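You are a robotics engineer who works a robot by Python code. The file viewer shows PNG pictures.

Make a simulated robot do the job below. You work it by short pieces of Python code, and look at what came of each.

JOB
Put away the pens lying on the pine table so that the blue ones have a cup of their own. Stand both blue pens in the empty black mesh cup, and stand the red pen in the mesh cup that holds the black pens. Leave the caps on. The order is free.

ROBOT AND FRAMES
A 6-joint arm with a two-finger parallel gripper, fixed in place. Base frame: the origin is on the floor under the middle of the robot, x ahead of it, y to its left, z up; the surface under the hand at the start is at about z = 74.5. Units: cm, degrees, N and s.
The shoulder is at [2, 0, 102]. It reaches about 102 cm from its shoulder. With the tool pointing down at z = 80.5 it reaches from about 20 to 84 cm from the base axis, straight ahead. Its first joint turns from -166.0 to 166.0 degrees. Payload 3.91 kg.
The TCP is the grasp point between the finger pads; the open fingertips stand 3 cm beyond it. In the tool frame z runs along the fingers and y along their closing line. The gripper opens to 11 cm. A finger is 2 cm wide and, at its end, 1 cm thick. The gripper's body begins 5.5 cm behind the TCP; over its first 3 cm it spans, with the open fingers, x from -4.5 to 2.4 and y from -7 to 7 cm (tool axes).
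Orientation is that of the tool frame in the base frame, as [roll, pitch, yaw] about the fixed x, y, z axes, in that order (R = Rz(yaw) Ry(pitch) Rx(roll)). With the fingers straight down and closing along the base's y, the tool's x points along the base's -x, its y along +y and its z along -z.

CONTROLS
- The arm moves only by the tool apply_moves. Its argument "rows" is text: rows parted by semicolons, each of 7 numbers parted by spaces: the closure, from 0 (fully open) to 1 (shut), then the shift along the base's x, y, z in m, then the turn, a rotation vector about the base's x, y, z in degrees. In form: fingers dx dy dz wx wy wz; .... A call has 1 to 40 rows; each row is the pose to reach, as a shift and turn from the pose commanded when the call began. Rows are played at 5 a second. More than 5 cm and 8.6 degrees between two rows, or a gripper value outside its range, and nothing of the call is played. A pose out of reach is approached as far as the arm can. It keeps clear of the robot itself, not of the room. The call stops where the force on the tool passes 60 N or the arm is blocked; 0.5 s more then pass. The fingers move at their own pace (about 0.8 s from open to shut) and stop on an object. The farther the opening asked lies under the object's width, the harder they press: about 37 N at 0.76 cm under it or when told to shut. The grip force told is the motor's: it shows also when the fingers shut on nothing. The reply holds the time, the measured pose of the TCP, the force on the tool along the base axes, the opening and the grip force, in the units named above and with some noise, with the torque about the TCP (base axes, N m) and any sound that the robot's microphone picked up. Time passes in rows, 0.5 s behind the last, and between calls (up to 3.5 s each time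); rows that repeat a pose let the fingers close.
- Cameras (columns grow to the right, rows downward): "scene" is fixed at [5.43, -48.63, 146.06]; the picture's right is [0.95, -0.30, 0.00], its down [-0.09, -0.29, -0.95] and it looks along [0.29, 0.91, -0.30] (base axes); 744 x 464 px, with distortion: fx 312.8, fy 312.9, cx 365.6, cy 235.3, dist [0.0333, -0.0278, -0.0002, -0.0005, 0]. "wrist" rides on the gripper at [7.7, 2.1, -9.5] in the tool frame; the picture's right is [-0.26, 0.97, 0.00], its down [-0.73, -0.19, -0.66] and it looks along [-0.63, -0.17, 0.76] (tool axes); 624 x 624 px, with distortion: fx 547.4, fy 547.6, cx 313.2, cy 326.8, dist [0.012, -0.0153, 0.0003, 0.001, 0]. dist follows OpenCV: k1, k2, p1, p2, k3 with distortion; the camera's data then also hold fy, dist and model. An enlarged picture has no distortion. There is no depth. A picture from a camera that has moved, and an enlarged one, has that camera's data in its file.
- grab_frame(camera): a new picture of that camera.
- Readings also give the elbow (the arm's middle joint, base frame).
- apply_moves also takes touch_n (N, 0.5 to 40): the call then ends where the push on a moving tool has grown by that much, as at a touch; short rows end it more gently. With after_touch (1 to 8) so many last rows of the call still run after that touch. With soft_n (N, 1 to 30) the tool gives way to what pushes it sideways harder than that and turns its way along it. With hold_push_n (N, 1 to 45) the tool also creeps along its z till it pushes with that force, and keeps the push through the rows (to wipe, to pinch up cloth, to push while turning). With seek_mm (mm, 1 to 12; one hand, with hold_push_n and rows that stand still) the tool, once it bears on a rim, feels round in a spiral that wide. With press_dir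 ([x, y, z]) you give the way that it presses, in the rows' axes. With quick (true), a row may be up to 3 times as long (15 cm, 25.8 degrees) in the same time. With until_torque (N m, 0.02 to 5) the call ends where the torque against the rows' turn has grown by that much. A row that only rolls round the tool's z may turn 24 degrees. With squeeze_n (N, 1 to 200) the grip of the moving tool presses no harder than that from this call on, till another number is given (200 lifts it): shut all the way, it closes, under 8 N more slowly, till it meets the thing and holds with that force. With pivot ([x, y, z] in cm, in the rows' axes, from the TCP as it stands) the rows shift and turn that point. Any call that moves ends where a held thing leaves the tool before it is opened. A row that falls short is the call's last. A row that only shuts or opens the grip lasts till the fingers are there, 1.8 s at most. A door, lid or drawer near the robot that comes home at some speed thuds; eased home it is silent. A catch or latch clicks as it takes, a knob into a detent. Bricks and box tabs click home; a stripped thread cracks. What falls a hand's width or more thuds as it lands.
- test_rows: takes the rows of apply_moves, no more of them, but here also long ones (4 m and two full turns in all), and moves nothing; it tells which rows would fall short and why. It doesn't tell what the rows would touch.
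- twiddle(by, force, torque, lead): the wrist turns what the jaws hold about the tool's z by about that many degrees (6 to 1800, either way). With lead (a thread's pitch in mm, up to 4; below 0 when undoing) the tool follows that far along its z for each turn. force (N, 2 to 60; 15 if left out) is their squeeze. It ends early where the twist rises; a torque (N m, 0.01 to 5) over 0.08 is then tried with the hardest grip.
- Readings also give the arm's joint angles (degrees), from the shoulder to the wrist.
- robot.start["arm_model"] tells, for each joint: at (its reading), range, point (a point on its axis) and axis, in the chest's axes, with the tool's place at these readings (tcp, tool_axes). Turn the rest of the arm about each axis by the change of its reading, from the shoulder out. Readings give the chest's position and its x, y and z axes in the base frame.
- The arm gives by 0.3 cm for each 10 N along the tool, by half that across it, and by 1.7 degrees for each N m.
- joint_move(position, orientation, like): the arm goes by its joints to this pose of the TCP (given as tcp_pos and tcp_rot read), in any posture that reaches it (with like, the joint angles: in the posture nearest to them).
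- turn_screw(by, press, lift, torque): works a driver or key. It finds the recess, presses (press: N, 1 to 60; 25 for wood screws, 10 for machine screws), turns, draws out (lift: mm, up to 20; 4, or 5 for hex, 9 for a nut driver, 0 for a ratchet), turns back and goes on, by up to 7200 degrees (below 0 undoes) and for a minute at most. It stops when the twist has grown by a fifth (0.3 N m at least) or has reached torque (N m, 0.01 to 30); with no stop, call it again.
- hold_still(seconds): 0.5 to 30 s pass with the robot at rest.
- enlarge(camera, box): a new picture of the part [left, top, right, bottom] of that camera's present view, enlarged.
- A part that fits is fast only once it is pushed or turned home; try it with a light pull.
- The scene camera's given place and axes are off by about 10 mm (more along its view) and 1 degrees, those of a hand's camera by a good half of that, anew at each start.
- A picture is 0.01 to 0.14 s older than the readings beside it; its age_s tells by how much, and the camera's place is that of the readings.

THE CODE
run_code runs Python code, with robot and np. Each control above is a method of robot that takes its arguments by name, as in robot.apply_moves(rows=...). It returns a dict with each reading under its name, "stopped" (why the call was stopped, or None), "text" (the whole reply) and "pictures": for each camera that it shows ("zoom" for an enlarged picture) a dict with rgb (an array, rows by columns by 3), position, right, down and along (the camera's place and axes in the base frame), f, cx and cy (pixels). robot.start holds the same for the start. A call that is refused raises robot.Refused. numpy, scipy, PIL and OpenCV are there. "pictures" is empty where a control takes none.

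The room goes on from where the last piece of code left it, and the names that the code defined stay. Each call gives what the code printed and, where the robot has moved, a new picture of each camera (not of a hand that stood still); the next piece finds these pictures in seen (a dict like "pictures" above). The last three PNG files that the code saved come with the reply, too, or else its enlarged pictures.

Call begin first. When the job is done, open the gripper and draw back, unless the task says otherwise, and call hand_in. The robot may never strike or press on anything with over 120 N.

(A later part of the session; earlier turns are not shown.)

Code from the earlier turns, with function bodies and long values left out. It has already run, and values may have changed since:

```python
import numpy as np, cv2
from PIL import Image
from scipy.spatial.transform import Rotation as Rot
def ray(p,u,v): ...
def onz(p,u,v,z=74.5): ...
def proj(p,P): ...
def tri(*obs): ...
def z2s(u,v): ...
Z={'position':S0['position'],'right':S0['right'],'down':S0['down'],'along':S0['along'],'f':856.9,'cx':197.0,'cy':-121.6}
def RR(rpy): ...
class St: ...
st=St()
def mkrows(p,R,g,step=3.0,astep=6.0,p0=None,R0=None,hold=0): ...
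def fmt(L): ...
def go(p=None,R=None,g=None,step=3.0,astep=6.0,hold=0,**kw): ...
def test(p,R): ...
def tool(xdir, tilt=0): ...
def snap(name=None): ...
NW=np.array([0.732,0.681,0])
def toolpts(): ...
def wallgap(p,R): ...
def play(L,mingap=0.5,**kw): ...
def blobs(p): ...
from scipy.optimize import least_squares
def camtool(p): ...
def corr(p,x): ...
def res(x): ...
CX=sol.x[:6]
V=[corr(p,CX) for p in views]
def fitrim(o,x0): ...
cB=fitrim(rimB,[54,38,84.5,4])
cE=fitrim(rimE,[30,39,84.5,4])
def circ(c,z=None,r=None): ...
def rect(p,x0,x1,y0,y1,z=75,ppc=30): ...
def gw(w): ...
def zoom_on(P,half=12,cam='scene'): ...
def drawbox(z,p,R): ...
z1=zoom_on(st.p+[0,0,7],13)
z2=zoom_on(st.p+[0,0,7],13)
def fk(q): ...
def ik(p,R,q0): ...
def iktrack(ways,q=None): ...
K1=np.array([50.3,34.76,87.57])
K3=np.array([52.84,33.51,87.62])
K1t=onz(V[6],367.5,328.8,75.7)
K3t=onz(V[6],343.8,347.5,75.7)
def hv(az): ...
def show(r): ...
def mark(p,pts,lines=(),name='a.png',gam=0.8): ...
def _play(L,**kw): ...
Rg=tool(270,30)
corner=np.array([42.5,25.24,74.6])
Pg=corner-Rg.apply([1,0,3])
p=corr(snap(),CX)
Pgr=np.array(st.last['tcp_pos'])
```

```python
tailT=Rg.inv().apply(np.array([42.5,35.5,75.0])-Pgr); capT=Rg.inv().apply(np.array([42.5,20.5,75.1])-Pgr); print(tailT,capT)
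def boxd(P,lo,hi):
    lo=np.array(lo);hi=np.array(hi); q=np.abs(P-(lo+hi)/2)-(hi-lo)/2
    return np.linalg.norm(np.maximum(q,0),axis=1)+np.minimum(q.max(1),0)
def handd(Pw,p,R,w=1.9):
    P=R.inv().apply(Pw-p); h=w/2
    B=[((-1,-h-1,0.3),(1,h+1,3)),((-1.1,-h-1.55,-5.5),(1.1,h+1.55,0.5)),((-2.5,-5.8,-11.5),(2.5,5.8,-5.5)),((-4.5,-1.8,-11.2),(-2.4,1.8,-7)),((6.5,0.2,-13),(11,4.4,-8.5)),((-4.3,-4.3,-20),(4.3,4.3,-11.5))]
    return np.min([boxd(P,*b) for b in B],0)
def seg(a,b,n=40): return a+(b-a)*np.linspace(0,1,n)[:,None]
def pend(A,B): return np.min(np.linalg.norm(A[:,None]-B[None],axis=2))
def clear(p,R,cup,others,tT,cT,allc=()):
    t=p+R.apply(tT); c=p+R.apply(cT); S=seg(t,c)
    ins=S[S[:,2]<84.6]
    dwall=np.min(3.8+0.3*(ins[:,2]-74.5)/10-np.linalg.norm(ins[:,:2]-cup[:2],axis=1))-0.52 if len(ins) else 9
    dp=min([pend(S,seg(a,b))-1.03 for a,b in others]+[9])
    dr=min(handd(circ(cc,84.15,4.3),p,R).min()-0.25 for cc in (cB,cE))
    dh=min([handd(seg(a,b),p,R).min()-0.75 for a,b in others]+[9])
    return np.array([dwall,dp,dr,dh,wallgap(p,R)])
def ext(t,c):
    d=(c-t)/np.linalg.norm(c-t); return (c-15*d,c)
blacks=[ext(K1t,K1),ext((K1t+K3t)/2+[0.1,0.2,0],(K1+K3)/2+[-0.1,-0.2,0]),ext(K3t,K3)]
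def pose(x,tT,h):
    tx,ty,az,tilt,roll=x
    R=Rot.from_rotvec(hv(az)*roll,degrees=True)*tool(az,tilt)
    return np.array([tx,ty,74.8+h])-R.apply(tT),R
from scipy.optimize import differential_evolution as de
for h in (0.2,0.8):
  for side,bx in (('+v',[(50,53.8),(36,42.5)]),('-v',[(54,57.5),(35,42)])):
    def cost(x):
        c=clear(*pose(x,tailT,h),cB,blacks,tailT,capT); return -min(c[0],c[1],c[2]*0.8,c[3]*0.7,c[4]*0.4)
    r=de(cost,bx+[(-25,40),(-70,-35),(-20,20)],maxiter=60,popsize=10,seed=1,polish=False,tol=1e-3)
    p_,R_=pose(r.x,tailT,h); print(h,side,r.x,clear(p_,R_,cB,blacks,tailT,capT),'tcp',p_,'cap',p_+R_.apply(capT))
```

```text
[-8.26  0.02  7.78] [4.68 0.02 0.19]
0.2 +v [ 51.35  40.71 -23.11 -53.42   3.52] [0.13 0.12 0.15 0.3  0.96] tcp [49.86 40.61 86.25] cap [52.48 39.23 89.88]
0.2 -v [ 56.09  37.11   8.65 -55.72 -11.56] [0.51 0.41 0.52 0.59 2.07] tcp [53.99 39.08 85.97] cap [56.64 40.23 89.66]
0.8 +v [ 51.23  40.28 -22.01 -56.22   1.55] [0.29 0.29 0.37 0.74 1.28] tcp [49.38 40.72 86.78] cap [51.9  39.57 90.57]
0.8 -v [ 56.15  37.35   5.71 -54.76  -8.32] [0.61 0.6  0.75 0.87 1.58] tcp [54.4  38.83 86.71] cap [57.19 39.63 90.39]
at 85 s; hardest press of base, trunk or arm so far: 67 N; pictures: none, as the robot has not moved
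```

```python
Z2=dict(Z); 
sp=[(Z,(254,211),(37.62,33.48,75)),(Z,(509,306),(58.9,11.9,75)),(Z,(530,293),(62.2,12.9,75)),(Z,(249,257),(34.56,26.87,74.5)),(Z,(540,372),(56.95,4.3,74.5)),
(Z,(182,125.5),(30.1,39.63,84.2)),(Z,(359.5,103),(53.83,38.74,84.2)),(Z,(434,257),(54.81,20.34,75.05)),(Z,(452,247),(57.69,21.16,75.05)),
(z1,(383,402),(37.98,10.01,112.1)),(z2,(383,408),(37.93,10.04,112.1))]
def rs(x): return np.r_[np.concatenate([(proj(corr(c,x),np.array(P))[0]-uv)*857/c['f'] for c,uv,P in sp]),x[:3]/1.0,x[3:]/1.0]
so=least_squares(rs,np.zeros(6),loss='soft_l1'); SX=so.x; print(SX,so.fun.round(1))
xp=[56.15,37.25,7,-55,-10]
Pp,Rp=pose(xp,tailT,0.5); ax=Rp.apply(capT-tailT); ax/=np.linalg.norm(ax); print(Pp,ax,Rp.as_euler('xyz',degrees=True))
for d in (0,1,2,4,6,8,10,13): print(d,clear(Pp+ax*d,Rp,cB,blacks,tailT,capT))
ways=[(np.array([42.5,24.6,100]),Rg),(np.array([42,27,103]),tool(310,0)),(np.array([44,28,104]),tool(335,-35)),(np.array([46,30,103]),Rp),(Pp+ax*15,Rp),(Pp,Rp)]
iktrack(ways);
```

```text
[-0.48 -1.59  0.15 -1.09 -0.66 -0.87] [ 0.1 -0.5  0.7 -0.2 -0.1 -0.7 -0.1 -0.3 -0.5  0.5  0.4  2.6 -0.6 -0.2
  0.   0.4  0.   0.5  0.3  0.6 -0.4 -3.5 -0.5 -1.6  0.1 -1.1 -0.7 -0.9]
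[54.28 39.   86.35] [0.06 0.18 0.98] [162.91 -53.78  20.93]
0 [0.54 0.56 0.53 0.77 1.67]
1 [0.62 0.56 0.98 1.33 1.5 ]
2 [0.68 0.56 1.44 2.11 1.33]
4 [0.7  0.56 3.12 3.62 1.  ]
6 [0.69 0.97 5.02 5.08 0.67]
8 [0.71 2.04 6.97 6.77 0.33]
10 [9.   3.32 8.94 8.49 0.  ]
13 [ 9.    5.34 11.91  9.   -0.5 ]
[ 42.5  24.6 100. ] [-20.  20.   0. 104.  37.  52. -93.] maxstep 5 |J4,5,6|max [ 54.  52. 116.] J3max 109 J5min 36 wall 16.2 wrist [ 42.  14. 118.]
[ 42  27 103] [-34.  22.   0.  92.   0.  67. -96.] maxstep 5 |J4,5,6|max [32. 67. 96.] J3max 102 J5min 53 wall 13.6 wrist [ 42.  27. 123.]
[ 44  28 104] [-46.  20.   0.  98. -41.  57. -87.] maxstep 6 |J4,5,6|max [41. 65. 95.] J3max 98 J5min 57 wall 12.7 wrist [ 33.  33. 121.]
[ 46  30 103] [-48.  20.   0. 110. -83.  38. -80.] maxstep 8 |J4,5,6|max [83. 54. 87.] J3max 110 J5min 38 wall 13.9 wrist [ 29.  30. 115.]
[ 55.17  41.73 101.08] [-49.  38.   0.  85. -74.  40. -90.] maxstep 4 |J4,5,6|max [82. 40. 90.] J3max 106 J5min 38 wall -0.8 wrist [ 38.  42. 113.]
[54.28 39.   86.35] [-48.  50.   0.  92. -98.  38. -60.] maxstep 5 |J4,5,6|max [98. 39. 85.] J3max 92 J5min 38 wall 1.7 wrist [37. 39. 98.]
at 85 s; hardest press of base, trunk or arm so far: 67 N; pictures: none, as the robot has not moved
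```

```python
E=np.array([onz(V[7],90,436),onz(V[7],570,266),onz(V[7],430,315),onz(V[0],290,437),onz(V[0],620,45),onz(V[5],3,120),onz(V[5],150,290),onz(V[6],80,455),onz(V[6],560,280)])
print(np.c_[E[:,:2],E@NW])
for p_,R_ in ways[:4]: go(p_,R_,step=2,astep=4)
go(hold=3)
z=corr(zoom_on(st.p+[0,0,-3],11),SX)
pm=np.array(st.last['tcp_pos']);Rm=RR(st.last['tcp_rot'])
mark(z,[pm+Rm.apply(tailT),pm+Rm.apply(capT),pm+Rm.apply([1,-1.45,3]),pm+Rm.apply([-1,-1.45,3])],name='a.png');
```

```text
[[77.19 21.4  71.08]
 [44.77 54.19 69.67]
 [52.78 46.03 69.98]
 [80.43 18.71 71.61]
 [38.28 60.27 69.06]
 [73.17 25.32 70.81]
 [62.14 36.38 70.26]
 [74.67 23.71 70.81]
 [45.38 53.53 69.67]]
t 87.2 pos [42.55, 24.44, 99.92] rot [179.8, 29.9, -90.1] F [0.5, -1.2, 0.9] w 0.93 gf 17.5 J [-19.5, 19.9, 0.0, 104.0, 36.7, 51.7, -92.6]  
t 90.2 pos [42.14, 26.88, 102.82] rot [179.9, 0.0, -50.0] F [1.0, 0.3, 0.3] w 0.93 gf 16.5 J [-33.9, 21.7, 0.0, 91.8, 0.0, 66.6, -96.1]  
t 93.0 pos [44.05, 28.01, 104.0] rot [179.9, -34.9, -25.3] F [-0.5, 0.7, 0.3] w 0.93 gf 16.8 J [-46.4, 20.3, 0.0, 98.0, -40.5, 56.9, -87.0]  
t 95.7 pos [45.85, 29.95, 103.0] rot [163.0, -53.9, 20.6] F [0.1, 0.6, 0.0] w 0.93 gf 17.0 J [-47.9, 20.0, 0.0, 109.9, -82.9, 38.2, -79.0]  
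t 96.5 pos [45.84, 29.94, 102.99] rot [163.1, -53.9, 20.6] F [1.1, 0.2, -0.8] w 0.93 gf 17.1 J [-47.9, 20.0, 0.0, 110.0, -82.8, 38.2, -79.0]  
   > mean force: [-0.02, 0.07, 0.02]
at 97 s; hardest press of base, trunk or arm so far: 67 N; pictures: scene, wrist, a.png
```

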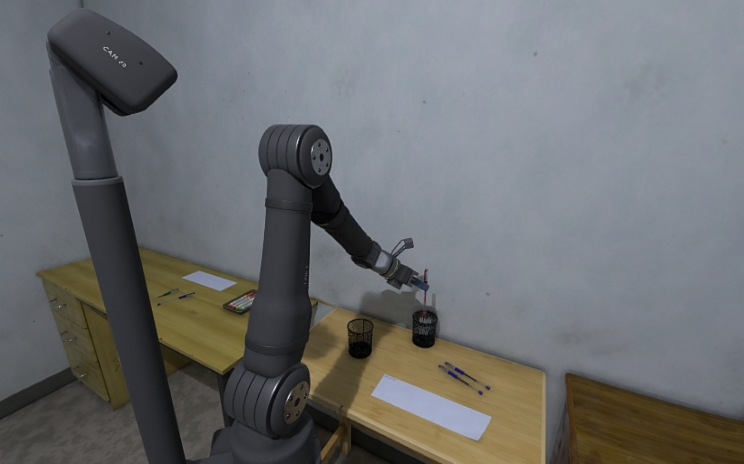

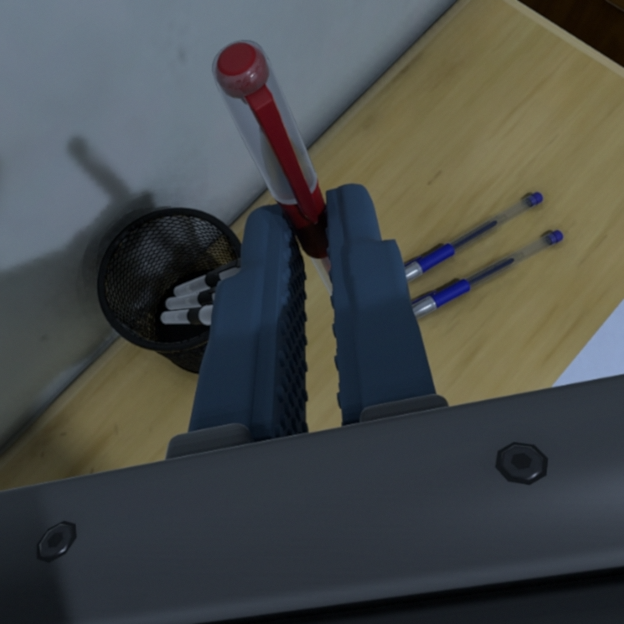

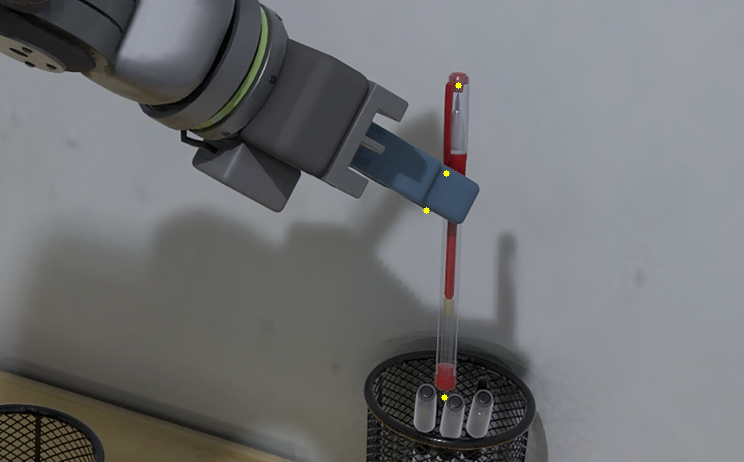

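```python
NW=np.array([0.703,0.711,0]); DW=69.7
P=[(x,y,z,0) for x in (-2.5,2.5) for y in (-5.9,5.9) for z in (-5.5,-11.5)]+[(x,y,3,0) for x in (-1,1) for y in (-2.2,2.2)]+[(-4.5,y,z,0) for y in (-2,2) for z in (-7,-11)]+[(0,0,-20.5,7.0),(0,0,-15,5),(8.6,2.3,-10.6,2.5)]
TP=np.array(P,float)
for d in (0,4,8,10):
    p_=Pp+ax*d; Q=Rp.apply(TP[:,:3])+p_; g=DW-Q@NW-TP[:,3]; print(d,g.min().round(2),TP[g.argmin()],'cap gap',(DW-(p_+Rp.apply(capT))@NW-0.6).round(2),'tail',p_+Rp.apply(tailT))
p=corr(snap(),CX)
mark(p,[K1,K3,K1t,K3t],[circ(cB)],name='a.png');
```

```text
0 0.18 [ 1.  -2.2  3.   0. ] cap gap 0.58 tail [56.15 37.25 75.3 ]
4 -0.5 [ 1.  -2.2  3.   0. ] cap gap -0.1 tail [56.39 37.98 79.23]
8 -1.18 [ 1.  -2.2  3.   0. ] cap gap -0.78 tail [56.62 38.7  83.15]
10 -1.52 [ 1.  -2.2  3.   0. ] cap gap -1.12 tail [56.74 39.07 85.12]
view 13 [ 42.51  29.37 114.93] [ 0.25  0.03 -0.97]
at 97 s; hardest press of base, trunk or arm so far: 67 N; pictures: a.png
```

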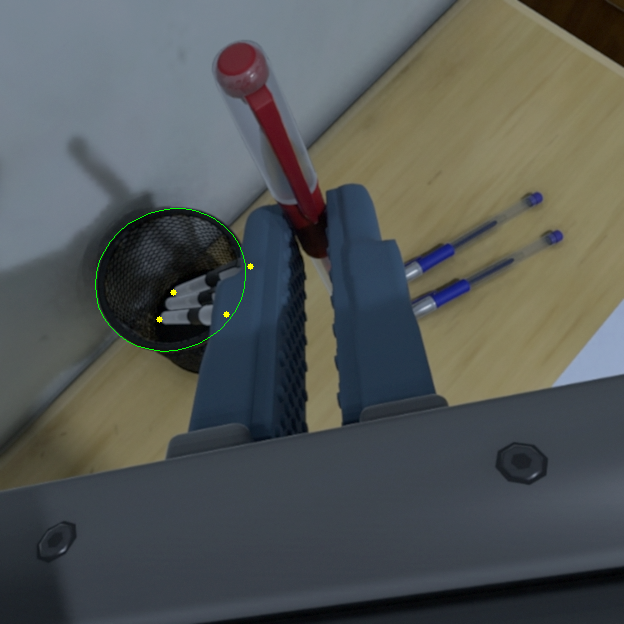

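```python
DW=69.9
def clear2(p,R,cup,others,tT,cT):
    c=clear(p,R,cup,others,tT,cT); c[4]=min(c[4],DW-(p+R.apply(cT))@NW-0.6); return c
def pathclear(x,h,cup,others,tT,cT,ds=(0,2,4,6,8,9.5,12)):
    p_,R_=pose(x[:5],tT,h)
    return np.min([clear2(p_+np.array([x[5],x[6],10])*d/10,R_,cup,others,tT,cT) for d in ds],0)
for h in (0.4,0.9):
    def cost(x):
        c=pathclear(x,h,cB,blacks,tailT,capT,ds=(0,4,8.5,12)); return -min(c[0],c[1],c[2]*0.8,c[3]*0.7,c[4]*0.6)
    r=de(cost,[(55,57.5),(35.5,39.5),(-20,30),(-66,-48),(-15,10),(-2,2),(-2,2)],maxiter=70,popsize=8,seed=1,polish=False,tol=1e-3)
    p_,R_=pose(r.x[:5],tailT,h); print(h,r.x,pathclear(r.x,h,cB,blacks,tailT,capT),'tcp',p_,'cap',p_+R_.apply(capT))
```

```text
0.4 [ 55.97  36.93  -8.59 -59.04  -9.74  -0.27  -0.04] [0.49 0.43 0.69 0.61 0.71] tcp [53.86 39.17 86.12] cap [56.5  39.42 89.98]
0.9 [ 55.98  36.95  16.06 -53.1   -9.82  -0.13  -0.39] [0.52 0.51 0.7  0.72 0.84] tcp [54.23 38.47 86.81] cap [56.91 39.86 90.39]
at 97 s; hardest press of base, trunk or arm so far: 67 N; pictures: none, as the robot has not moved
```

```python
def leanof(R,tT,cT):
    a=R.apply(cT-tT); a/=np.linalg.norm(a); return np.degrees(np.arctan2(a[1],a[0])),np.degrees(np.arccos(a[2])),a
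for h in (0.6,1.4):
  for side,bx in (('+v',[(50.5,53.5),(38,42.5)]),('-v',[(55,57.5),(36.5,41)])):
    def cost(x):
        c=pathclear(x,h,cB,blacks,tailT,capT,ds=(0,4,8.5,12)); a=leanof(pose(x[:5],tailT,h)[1],tailT,capT)[2]
        return -min(c[0],c[1],c[2]*0.8,c[3]*0.7,c[4]*0.6)+10*max(0,0.10-a@hv(-110))
    r=de(cost,bx+[(-40,40),(-72,-48),(-5,20),(-2,2),(-3,2)],maxiter=60,popsize=8,seed=1,polish=False,tol=1e-3)
    p_,R_=pose(r.x[:5],tailT,h); print(h,side,r.x,pathclear(r.x,h,cB,blacks,tailT,capT),'tcp',p_,'cap',p_+R_.apply(capT),np.array(leanof(R_,tailT,capT)[:2]))
```

```text
0.6 +v [ 51.67  40.98 -21.09 -56.14   5.73  -0.81  -0.67] [0.2  0.21 0.25 0.55 2.55] tcp [49.54 40.62 86.54] cap [51.98 39.25 90.3 ] [-79.75   6.7 ]
0.6 -v [ 56.65  39.36 -18.98 -56.77   6.39  -0.45  -0.32] [0.42 0.22 0.56 0.58 0.68] tcp [54.38 38.84 86.5 ] cap [56.81 37.54 90.29] [-84.87   7.  ]
1.4 +v [ 51.55  40.51  -0.34 -63.48   4.82  -0.25   0.03] [0.44 0.44 0.55 0.64 4.  ] tcp [48.27 39.64 87.02] cap [50.53 39.26 91.11] [-129.09    6.18]
1.4 -v [ 56.62  38.87 -19.7  -57.61   5.78  -0.69  -1.78] [0.53 0.46 1.14 0.76 0.9 ] tcp [54.23 38.55 87.28] cap [56.61 37.27 91.11] [-90.47   6.12]
at 97 s; hardest press of base, trunk or arm so far: 67 N; pictures: none, as the robot has not moved
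```

```python
for x in ([56.62,38.87,-19.7,-57.6,5.8,-0.69,-1.78],[56.62,38.85,-15,-58,5.8,-0.6,-1.7],[56.62,38.85,-10,-58.5,5.8,-0.6,-1.7]):
    for h in (0.8,1.2): print(x,h,pathclear(x,h,cB,blacks,tailT,capT),np.array(leanof(pose(x[:5],tailT,h)[1],tailT,capT)[:2]))
xp=[56.62,38.85,-15,-58,5.8,-0.6,-1.7]
Pp,Rp=pose(xp[:5],tailT,1.1); dv=np.array([xp[5],xp[6],10])/10
hov=Pp+dv*11+[0,0,2.5]
iktrack([(np.array([48,32,103]),Rp),(hov+[0,0,2],Rp),(Pp,Rp)])
print(hov,hov+Rp.apply(tailT),wallgap(hov,Rp))
go([48,32,103],Rp,step=2,astep=4)
go(hov+[0,0,2],step=1.2)
go(hov,step=0.8,hold=3)
def check(name1='a.png',name2='b.png',tT=None,cT=None,cup=None):
    tT=tailT if tT is None else tT; cT=capT if cT is None else cT; cup=cB if cup is None else cup
    pm=np.array(st.last['tcp_pos']);Rm=RR(st.last['tcp_rot'])
    z=corr(zoom_on(np.array([cup[0],cup[1],(pm[2]+76)/2]),13),SX)
    mark(z,[pm+Rm.apply(tT),pm+Rm.apply(cT)],name=name1)
    p=corr(snap(),CX); mark(p,[pm+Rm.apply(tT)],[circ(cup)],name=name2); print('tail',pm+Rm.apply(tT))
check()
```

```text
[56.62, 38.87, -19.7, -57.6, 5.8, -0.69, -1.78] 0.8 [0.52 0.47 0.84 0.42 0.91] [-90.48   6.14]
[56.62, 38.87, -19.7, -57.6, 5.8, -0.69, -1.78] 1.2 [0.53 0.47 1.03 0.65 0.91] [-90.48   6.14]
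[56.62, 38.85, -15, -58, 5.8, -0.6, -1.7] 0.8 [0.52 0.5  0.75 0.2  1.05] [-89.38   6.02]
[56.62, 38.85, -15, -58, 5.8, -0.6, -1.7] 1.2 [0.53 0.49 0.92 0.4  1.05] [-89.38   6.02]
[56.62, 38.85, -10, -58.5, 5.8, -0.6, -1.7] 0.8 [ 0.52  0.5   0.61 -0.03  1.09] [-89.07   5.91]
[56.62, 38.85, -10, -58.5, 5.8, -0.6, -1.7] 1.2 [0.53 0.49 0.82 0.18 1.09] [-89.07   5.91]
[ 48  32 103] [-51.  27.   0. 102. -77.  50. -58.] maxstep 5 |J4,5,6|max [82. 50. 74.] J3max 109 J5min 41 wall 9.9 wrist [ 31.  35. 114.]
[ 53.53  36.49 102.47] [-49.  35.   0.  90. -75.  50. -63.] maxstep 4 |J4,5,6|max [77. 50. 63.] J3max 98 J5min 50 wall 2.8 wrist [ 36.  40. 113.]
[54.19 38.36 86.97] [-50.  52.   0.  88. -88.  48. -42.] maxstep 4 |J4,5,6|max [88. 49. 59.] J3max 90 J5min 48 wall 1.0 wrist [37. 42. 98.]
[ 53.53  36.49 100.47] [55.96 36.98 89.4 ] 2.8389011578101275
t 98.2 pos [47.88, 31.98, 102.95] rot [-169.3, -57.6, -24.0] F [0.5, 0.5, -0.5] w 0.93 gf 16.8 J [-50.8, 26.6, 0.0, 101.7, -77.4, 50.3, -57.6]  
t 99.8 pos [53.48, 36.34, 102.41] rot [-168.8, -57.5, -24.5] F [-0.3, -0.4, 0.6] w 0.93 gf 17.2 J [-49.1, 34.4, 0.0, 90.0, -75.1, 49.8, -62.5]  
t 101.1 pos [53.44, 36.42, 100.6] rot [-168.8, -57.5, -24.5] F [-0.8, -0.6, -0.1] w 0.93 gf 16.6 J [-49.1, 36.2, 0.0, 90.7, -77.2, 49.2, -59.4]  
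   > mean force: [0.27, -0.07, -0.56]
view 14 [ 48.76  34.12 111.84] [ 0.36  0.18 -0.91]
tail [55.88 36.95 89.53]
at 101 s; hardest press of base, trunk or arm so far: 67 N; pictures: scene, wrist, a.png, b.png
```

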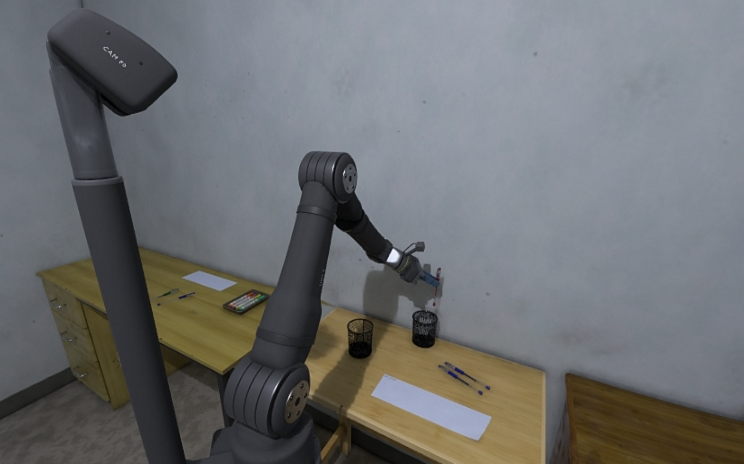

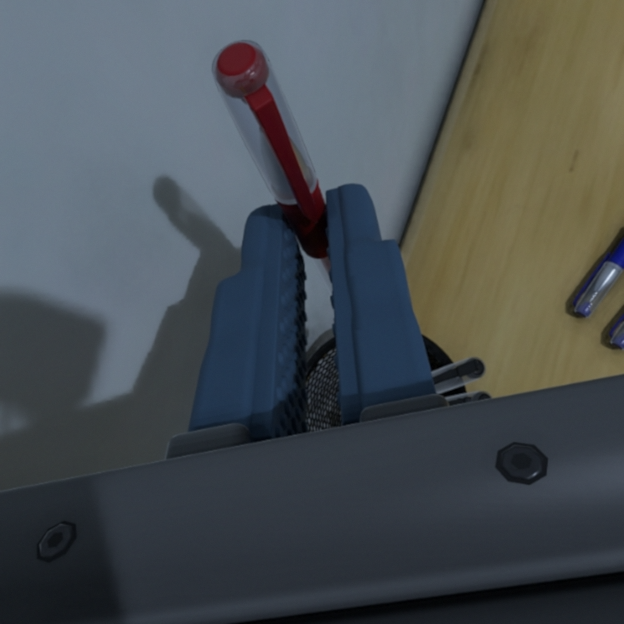

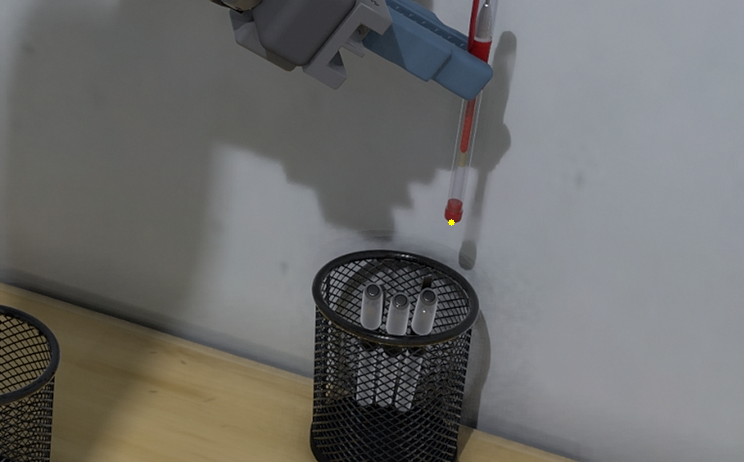

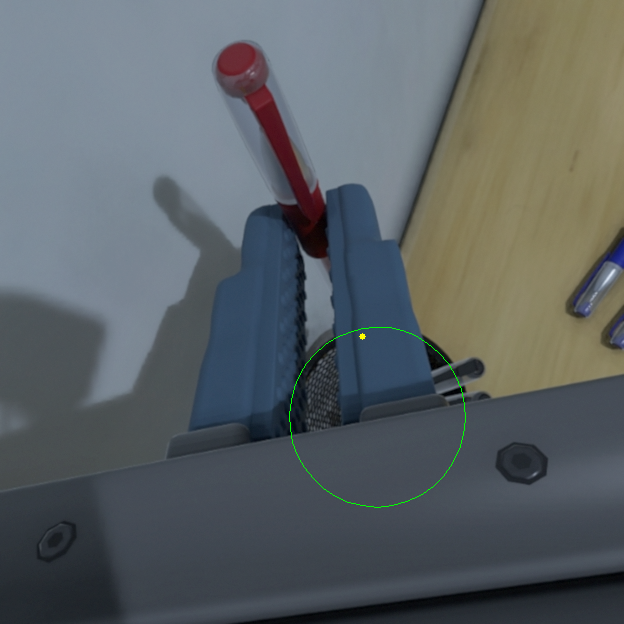

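```python
go(Pp+dv*11,step=0.6,touch_n=2.5)
go(Pp+dv*4.5,step=0.4,hold=2,touch_n=2.5)
check()
```

```text
t 102.6 pos [53.47, 36.47, 98.01] rot [-168.7, -57.5, -24.5] F [0.4, -0.5, 0.3] w 0.93 gf 16.7 J [-49.1, 38.5, 0.0, 91.4, -79.8, 48.6, -55.5]  
t 106.6 pos [53.94, 37.63, 91.46] rot [-168.8, -57.5, -24.5] F [-0.1, 0.4, 0.6] w 0.93 gf 17.0 J [-49.6, 46.3, 0.0, 90.0, -85.1, 48.1, -47.0]  
   > mean force: [0.13, 0.2, -0.31]
view 15 [ 49.39  35.5  102.75] [ 0.36  0.18 -0.91]
tail [56.38 38.16 80.39]
at 107 s; hardest press of base, trunk or arm so far: 67 N; pictures: scene, wrist, a.png, b.png
```

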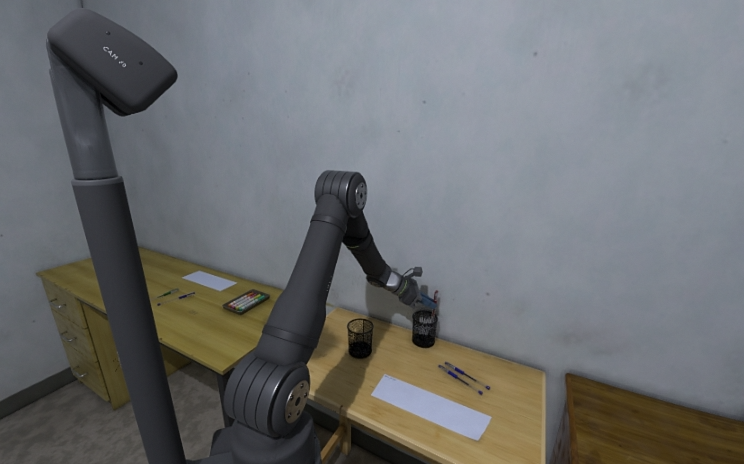

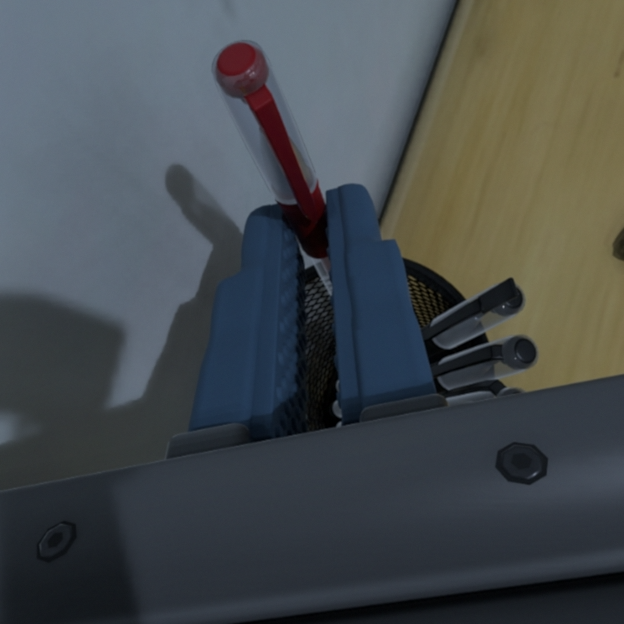

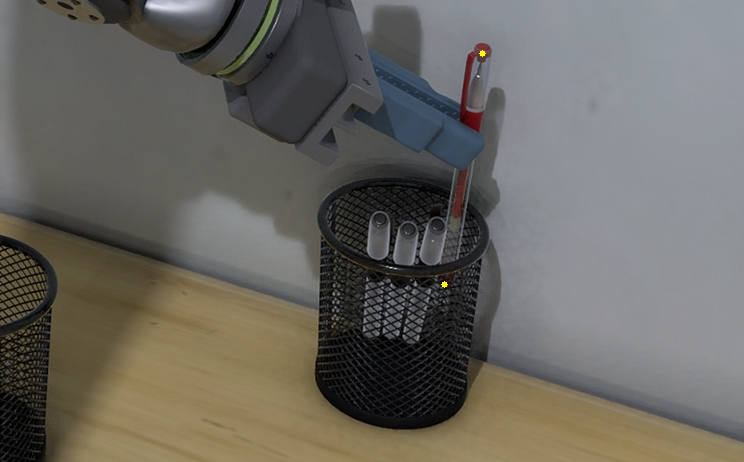

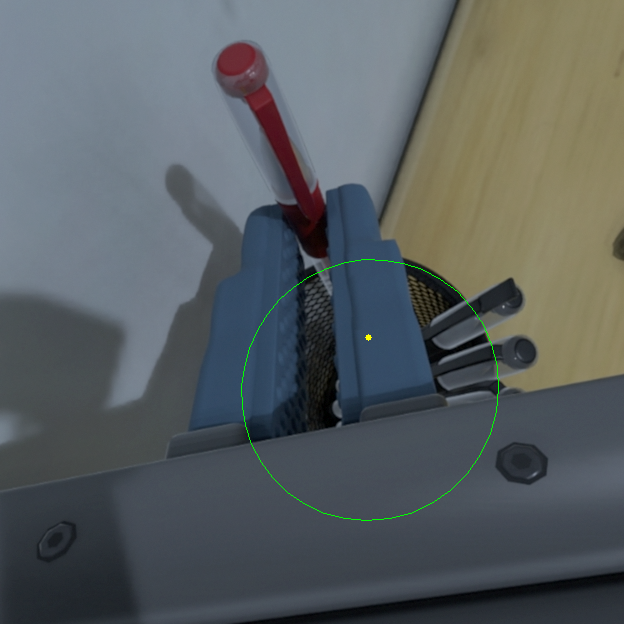

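```python
go(Pp+dv*0.0,step=0.3,hold=2,touch_n=2.5)
check()
```

```text
t 110.4 pos [54.12, 38.37, 86.88] rot [-168.7, -57.5, -24.5] F [-0.2, -0.3, -0.5] w 0.93 gf 16.7 J [-49.9, 51.7, 0.0, 88.4, -88.4, 48.1, -41.8]  
   > mean force: [-0.15, -0.15, 0.15]
view 16 [49.52 36.07 98.27] [ 0.36  0.18 -0.91]
tail [56.57 38.91 75.82]
at 110 s; hardest press of base, trunk or arm so far: 67 N; pictures: scene, wrist, a.png, b.png
```

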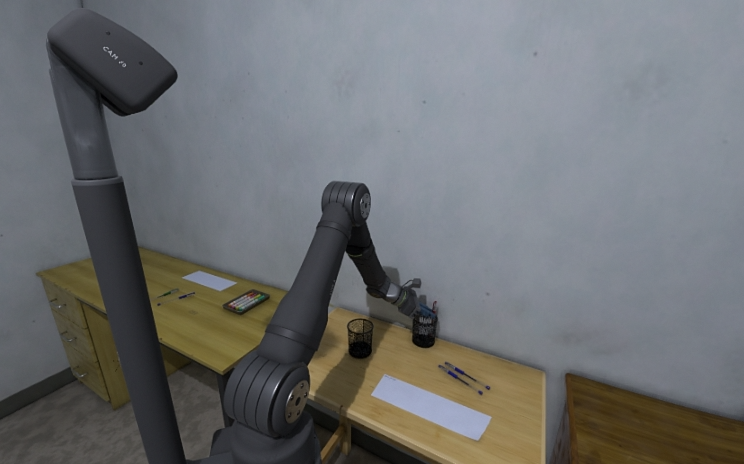

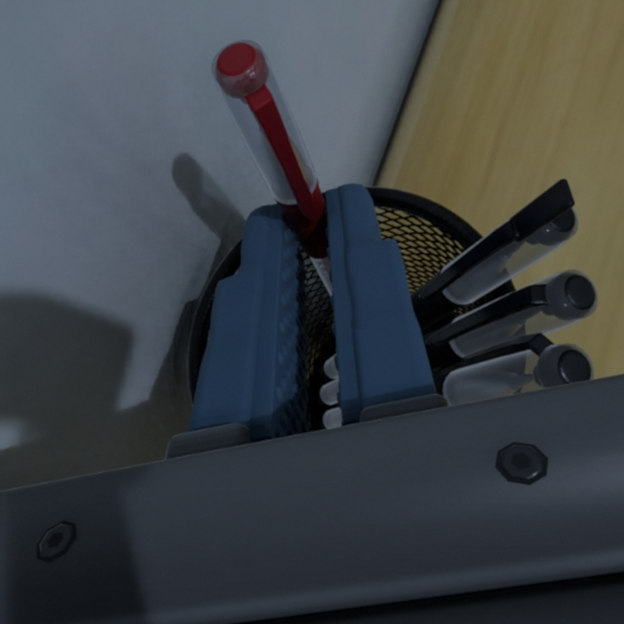

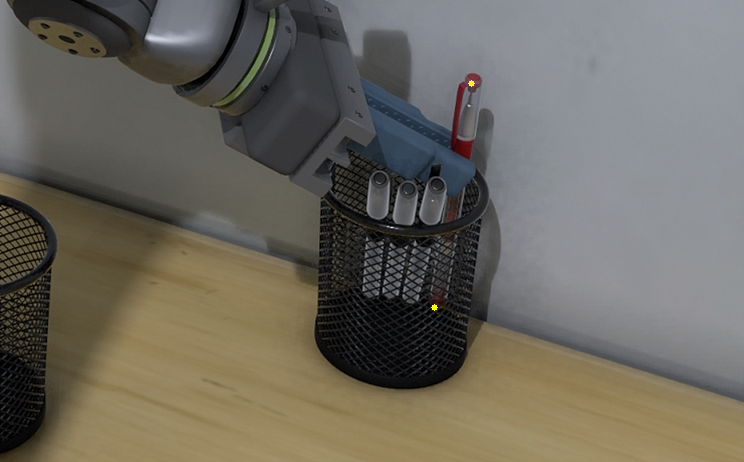

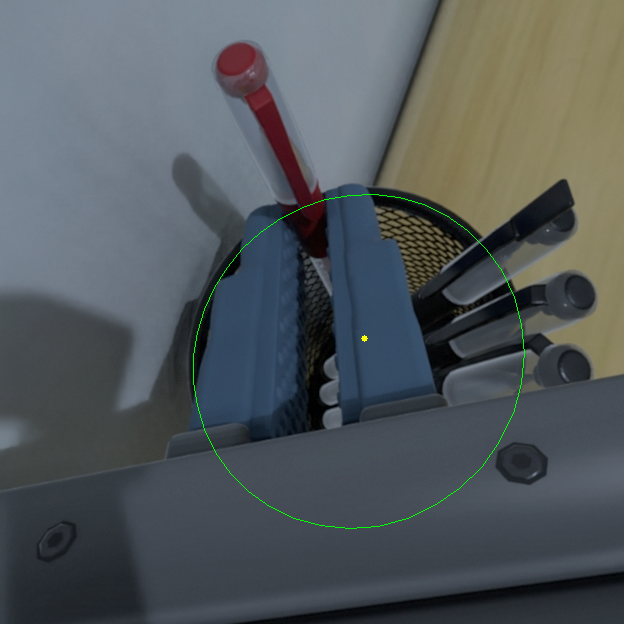

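```python
go(g=gw(1.7),hold=6)
snap('c.png')
back=-Rp.apply([0,0,1])
go(st.p+back*2.5+[0,0,0.5],step=0.3,hold=2,touch_n=3)
check()
```

```text
t 112.4 pos [54.12, 38.37, 86.88] rot [-168.8, -57.5, -24.5] F [0.7, 0.6, -0.6] w 1.73 gf 0.1 J [-49.9, 51.7, 0.0, 88.4, -88.4, 48.0, -41.8]  
   > mean force: [0.09, 0.09, -0.05]
view 17 [49.52 36.08 98.26] [ 0.36  0.18 -0.91]
t 115.0 pos [52.0, 38.77, 88.76] rot [-168.8, -57.5, -24.5] F [-0.2, -0.1, 0.1] w 1.73 gf 0.0 J [-51.9, 48.9, 0.0, 90.4, -86.1, 49.4, -42.8]  
   > mean force: [-0.02, -0.28, 0.22]
view 18 [ 47.38  36.45 100.18] [ 0.36  0.18 -0.91]
tail [54.44 39.3  77.69]
at 115 s; hardest press of base, trunk or arm so far: 67 N; pictures: scene, wrist, c.png, a.png, b.png
```

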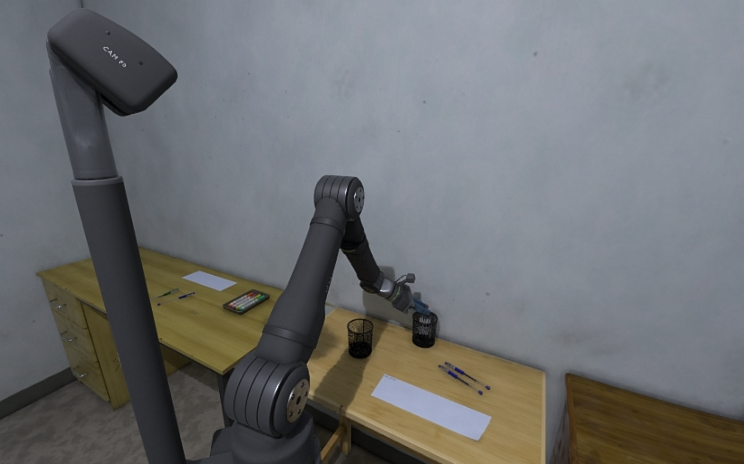

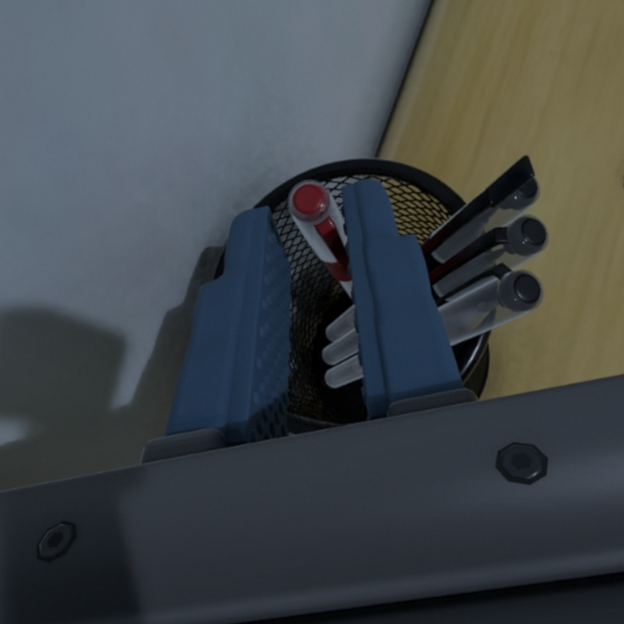

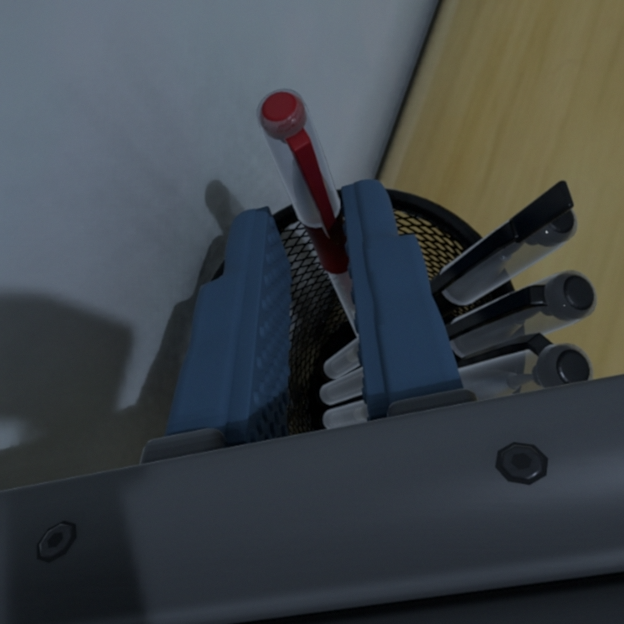

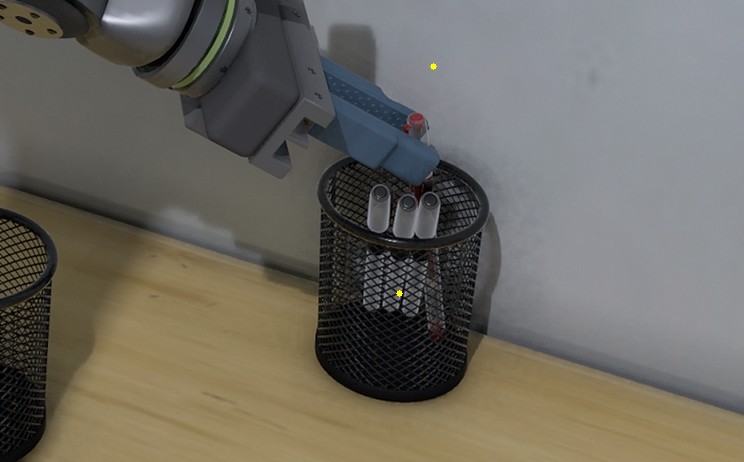

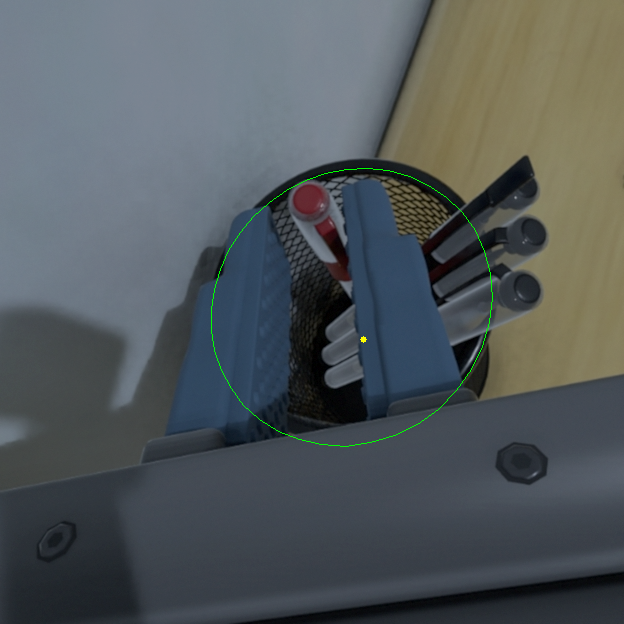

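```python
go(st.p+[-0.2,-0.4,4.5],step=0.3,hold=3,touch_n=3)
go(st.p+[-3,-3,5],step=1,hold=3)
z=zoom_on(np.array([53.8,38.7,83]),10); Image.fromarray(z['rgb']).save('a.png')
```

```text
t 119.0 pos [51.92, 38.44, 93.28] rot [-168.8, -57.5, -24.5] F [0.4, 0.2, -0.1] w 1.73 gf 0.0 J [-51.8, 43.6, 0.0, 91.3, -82.5, 49.7, -48.5]  
   > mean force: [0.14, 0.18, 0.09]
t 121.1 pos [48.86, 35.25, 98.31] rot [-168.8, -57.5, -24.5] F [-0.3, 0.4, -0.2] w 1.73 gf 0.0 J [-52.4, 34.5, 0.0, 98.0, -80.1, 50.5, -51.6]  
   > mean force: [-0.36, -0.14, 0.41]
at 121 s; hardest press of base, trunk or arm so far: 67 N; pictures: scene, wrist, a.png
```

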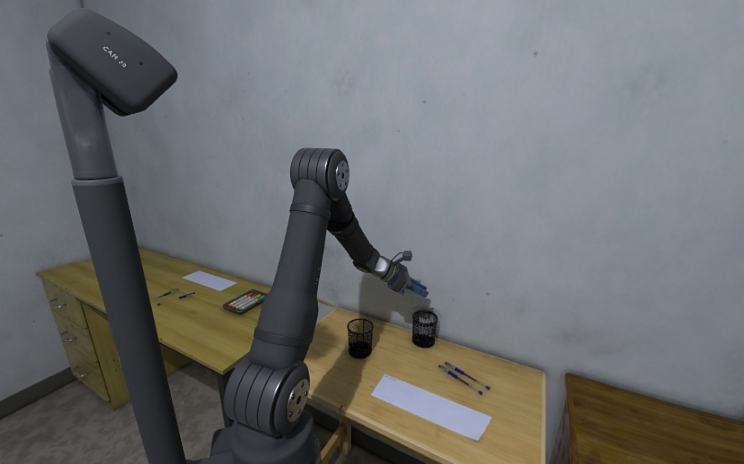

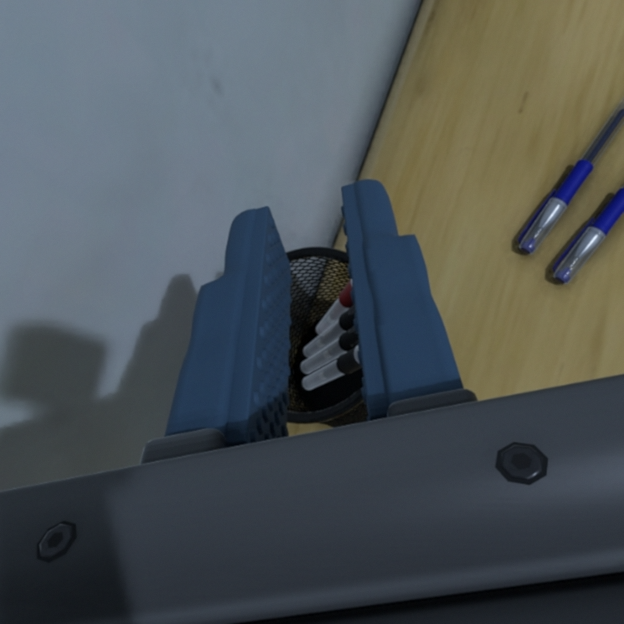

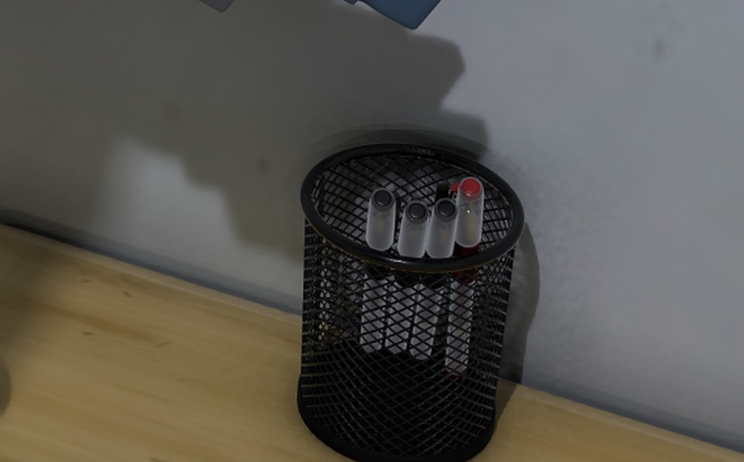

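```python
reds=[ext(np.array([56.6,38.9,75.2]),np.array([54,33.8,88.2]))]
inB=blacks+reds
b1T=np.array([59.05,11.4,75.05]); b1A=115.1
b2T=np.array([62.35,12.4,75.05]); b2A=118.0
def bluegrasp(T,A,th=15,sc=10.1):
    R=tool(A+180,-th); c=T+sc*hv(A); c[2]=74.6
    return c-R.apply([-1,0,3]),R
for T,A in ((b1T,b1A),(b2T,b2A)):
    for th in (15,20):
        p_,R_=bluegrasp(T,A,th)
        print(th,p_,'pens',min(handd(seg(a,b),p_+[0,0,dz],R_).min()-0.75 for a,b in inB for dz in (0,3,6,10)).round(2),'rim',handd(circ(cB),p_,R_).min().round(2),'wall',round(wallgap(p_,R_),2))
Pg,Rg=bluegrasp(b1T,b1A,18)
tT=Rg.inv().apply(b1T-Pg); cT=Rg.inv().apply(b1T+15*hv(b1A)-Pg); print(tT,cT)
for xd in (280,300):
    R_=tool(xd,55); t=np.r_[cE[:2],74.9]+2.0*hv(xd)+1.0*hv(xd+90); p_=t-R_.apply(tT)
    print(xd,p_,clear2(p_,R_,cE,[],tT,cT),leanof(R_,tT,cT)[:2])
    iktrack([(np.array([46,28,103]),tool(335,-35)),(Pg+[0,0,20],Rg),(Pg,Rg),(Pg+[0,0,20],Rg),(np.array([42,26,103]),tool(xd,20)),(p_+[0,0,14],R_),(p_,R_)])
```

```text
15 [54.85 20.37 77.76] pens 4.38 rim 6.81 wall 8.02
20 [54.73 20.62 77.76] pens 2.94 rim 5.54 wall 7.34
15 [57.7  21.15 77.76] pens 4.71 rim 6.71 wall 5.72
20 [57.57 21.39 77.76] pens 3.25 rim 5.48 wall 5.13
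[8.74 0.   5.69] [-5.52 -0.    1.06]
280 [31.37 38.18 85.33] [ 1.06  9.    0.05  9.   17.16] (np.float64(99.99999999999994), np.float64(16.99999999999999))
[ 46  28 103] [-45.  23.   0.  96. -41.  55. -88.] maxstep 8 |J4,5,6|max [72. 55. 88.] J3max 98 J5min 50 wall 12.5 wrist [ 35.  33. 120.]
[54.78 20.52 97.76] [-28.  36.   0.  81. -20.  66. -79.] maxstep 3 |J4,5,6|max [38. 66. 87.] J3max 95 J5min 56 wall 7.6 wrist [ 52.  26. 117.]
[54.78 20.52 77.76] [-28.  54.   0.  84. -26.  45. -69.] maxstep 3 |J4,5,6|max [26. 62. 78.] J3max 85 J5min 45 wall 7.6 wrist [52. 26. 97.]
[54.78 20.52 97.76] [-28.  36.   0.  81. -20.  66. -79.] maxstep 3 |J4,5,6|max [25. 66. 79.] J3max 85 J5min 48 wall 7.6 wrist [ 52.  26. 117.]
[ 42  26 103] [-25.  19.   0.  97.  22.  60. -86.] maxstep 6 |J4,5,6|max [22. 65. 86.] J3max 97 J5min 60 wall 16.8 wrist [ 43.  19. 122.]
[31.37 38.18 99.33] [ -34.   22.    0.  114.   78.   50. -124.] maxstep 11 |J4,5,6|max [ 78.  57. 124.] J3max 114 J5min 50 wall 17.2 wrist [ 34.  22. 111.]
[31.37 38.18 85.33] [ -34.   42.    0.  115.   96.   49. -152.] maxstep 6 |J4,5,6|max [ 96.  49. 152.] J3max 115 J5min 49 wall 17.2 wrist [34. 22. 97.]
300 [31.79 38.7  85.33] [ 1.06  9.    0.02  9.   15.16] (np.float64(119.99999999999994), np.float64(17.000000000000007))
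[ 46  28 103] [-45.  23.   0.  96. -41.  55. -88.] maxstep 8 |J4,5,6|max [72. 55. 88.] J3max 98 J5min 50 wall 12.5 wrist [ 35.  33. 120.]
[54.78 20.52 97.76] [-28.  36.   0.  81. -20.  66. -79.] maxstep 3 |J4,5,6|max [38. 66. 87.] J3max 95 J5min 56 wall 7.6 wrist [ 52.  26. 117.]
[54.78 20.52 77.76] [-28.  54.   0.  84. -26.  45. -69.] maxstep 3 |J4,5,6|max [26. 62. 78.] J3max 85 J5min 45 wall 7.6 wrist [52. 26. 97.]
[54.78 20.52 97.76] [-28.  36.   0.  81. -20.  66. -79.] maxstep 3 |J4,5,6|max [25. 66. 79.] J3max 85 J5min 48 wall 7.6 wrist [ 52.  26. 117.]
[ 42  26 103] [ -25.   22.    0.   93.   22.   68. -104.] maxstep 6 |J4,5,6|max [ 22.  68. 104.] J3max 93 J5min 65 wall 16.1 wrist [ 46.  20. 122.]
[31.79 38.7  99.33] [ -32.   29.    0.  103.   64.   66. -126.] maxstep 8 |J4,5,6|max [ 64.  67. 126.] J3max 103 J5min 65 wall 15.2 wrist [ 40.  24. 111.]
[31.79 38.7  85.33] [ -32.   46.    0.  105.   73.   59. -145.] maxstep 4 |J4,5,6|max [ 73.  64. 145.] J3max 105 J5min 59 wall 15.2 wrist [40. 24. 97.]
at 121 s; hardest press of base, trunk or arm so far: 67 N; pictures: none, as the robot has not moved
```

```python
go([46,28,103],tool(335,-35),step=2,astep=4)
go(Pg+[0,0,18],Rg,g=gw(2.0),step=2,astep=4)
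go(Pg+[0,0,3],step=1.5,hold=3)
p=corr(snap(),CX); print(blobs(p))
mark(p,[b1T+10.1*hv(b1A)],[[b1T,b1T+15*hv(b1A)],[b2T,b2T+15*hv(b2A)]])
Image.fromarray(zoom_on(st.p+[0,0,3],14)['rgb']).save('b.png')
```

```text
t 123.0 pos [45.87, 27.98, 103.02] rot [-179.8, -35.0, -25.1] F [-0.7, -0.6, 0.0] w 1.73 gf 0.0 J [-44.7, 22.5, 0.0, 96.7, -41.0, 54.8, -87.8]  
t 125.6 pos [54.79, 20.46, 95.8] rot [179.9, -18.1, -64.7] F [0.3, 0.8, 0.2] w 2.05 gf 0.0 J [-27.6, 37.2, 0.0, 81.7, -20.3, 63.4, -78.2]  
t 128.3 pos [54.91, 20.45, 80.76] rot [180.0, -18.2, -65.0] F [-0.1, -0.2, 1.3] w 2.05 gf 0.1 J [-27.6, 50.8, 0.0, 84.7, -24.6, 48.1, -70.2]  
   > mean force: [-0.06, 0.24, -0.25]
view 19 [54.77 15.56 92.1 ] [-0.    0.41 -0.91]
[('b', array([326.1, 233.3]), np.int32(2976), array([54.95, 20.39, 75.  ])), ('b', array([219.5, 212.2]), np.int32(993), array([58.36, 20.37, 75.  ])), ('b', array([329.3, 326.2]), np.int32(406), array([54.26, 23.47, 75.  ]))]
at 128 s; hardest press of base, trunk or arm so far: 67 N; pictures: scene, wrist, a.png, b.png
```

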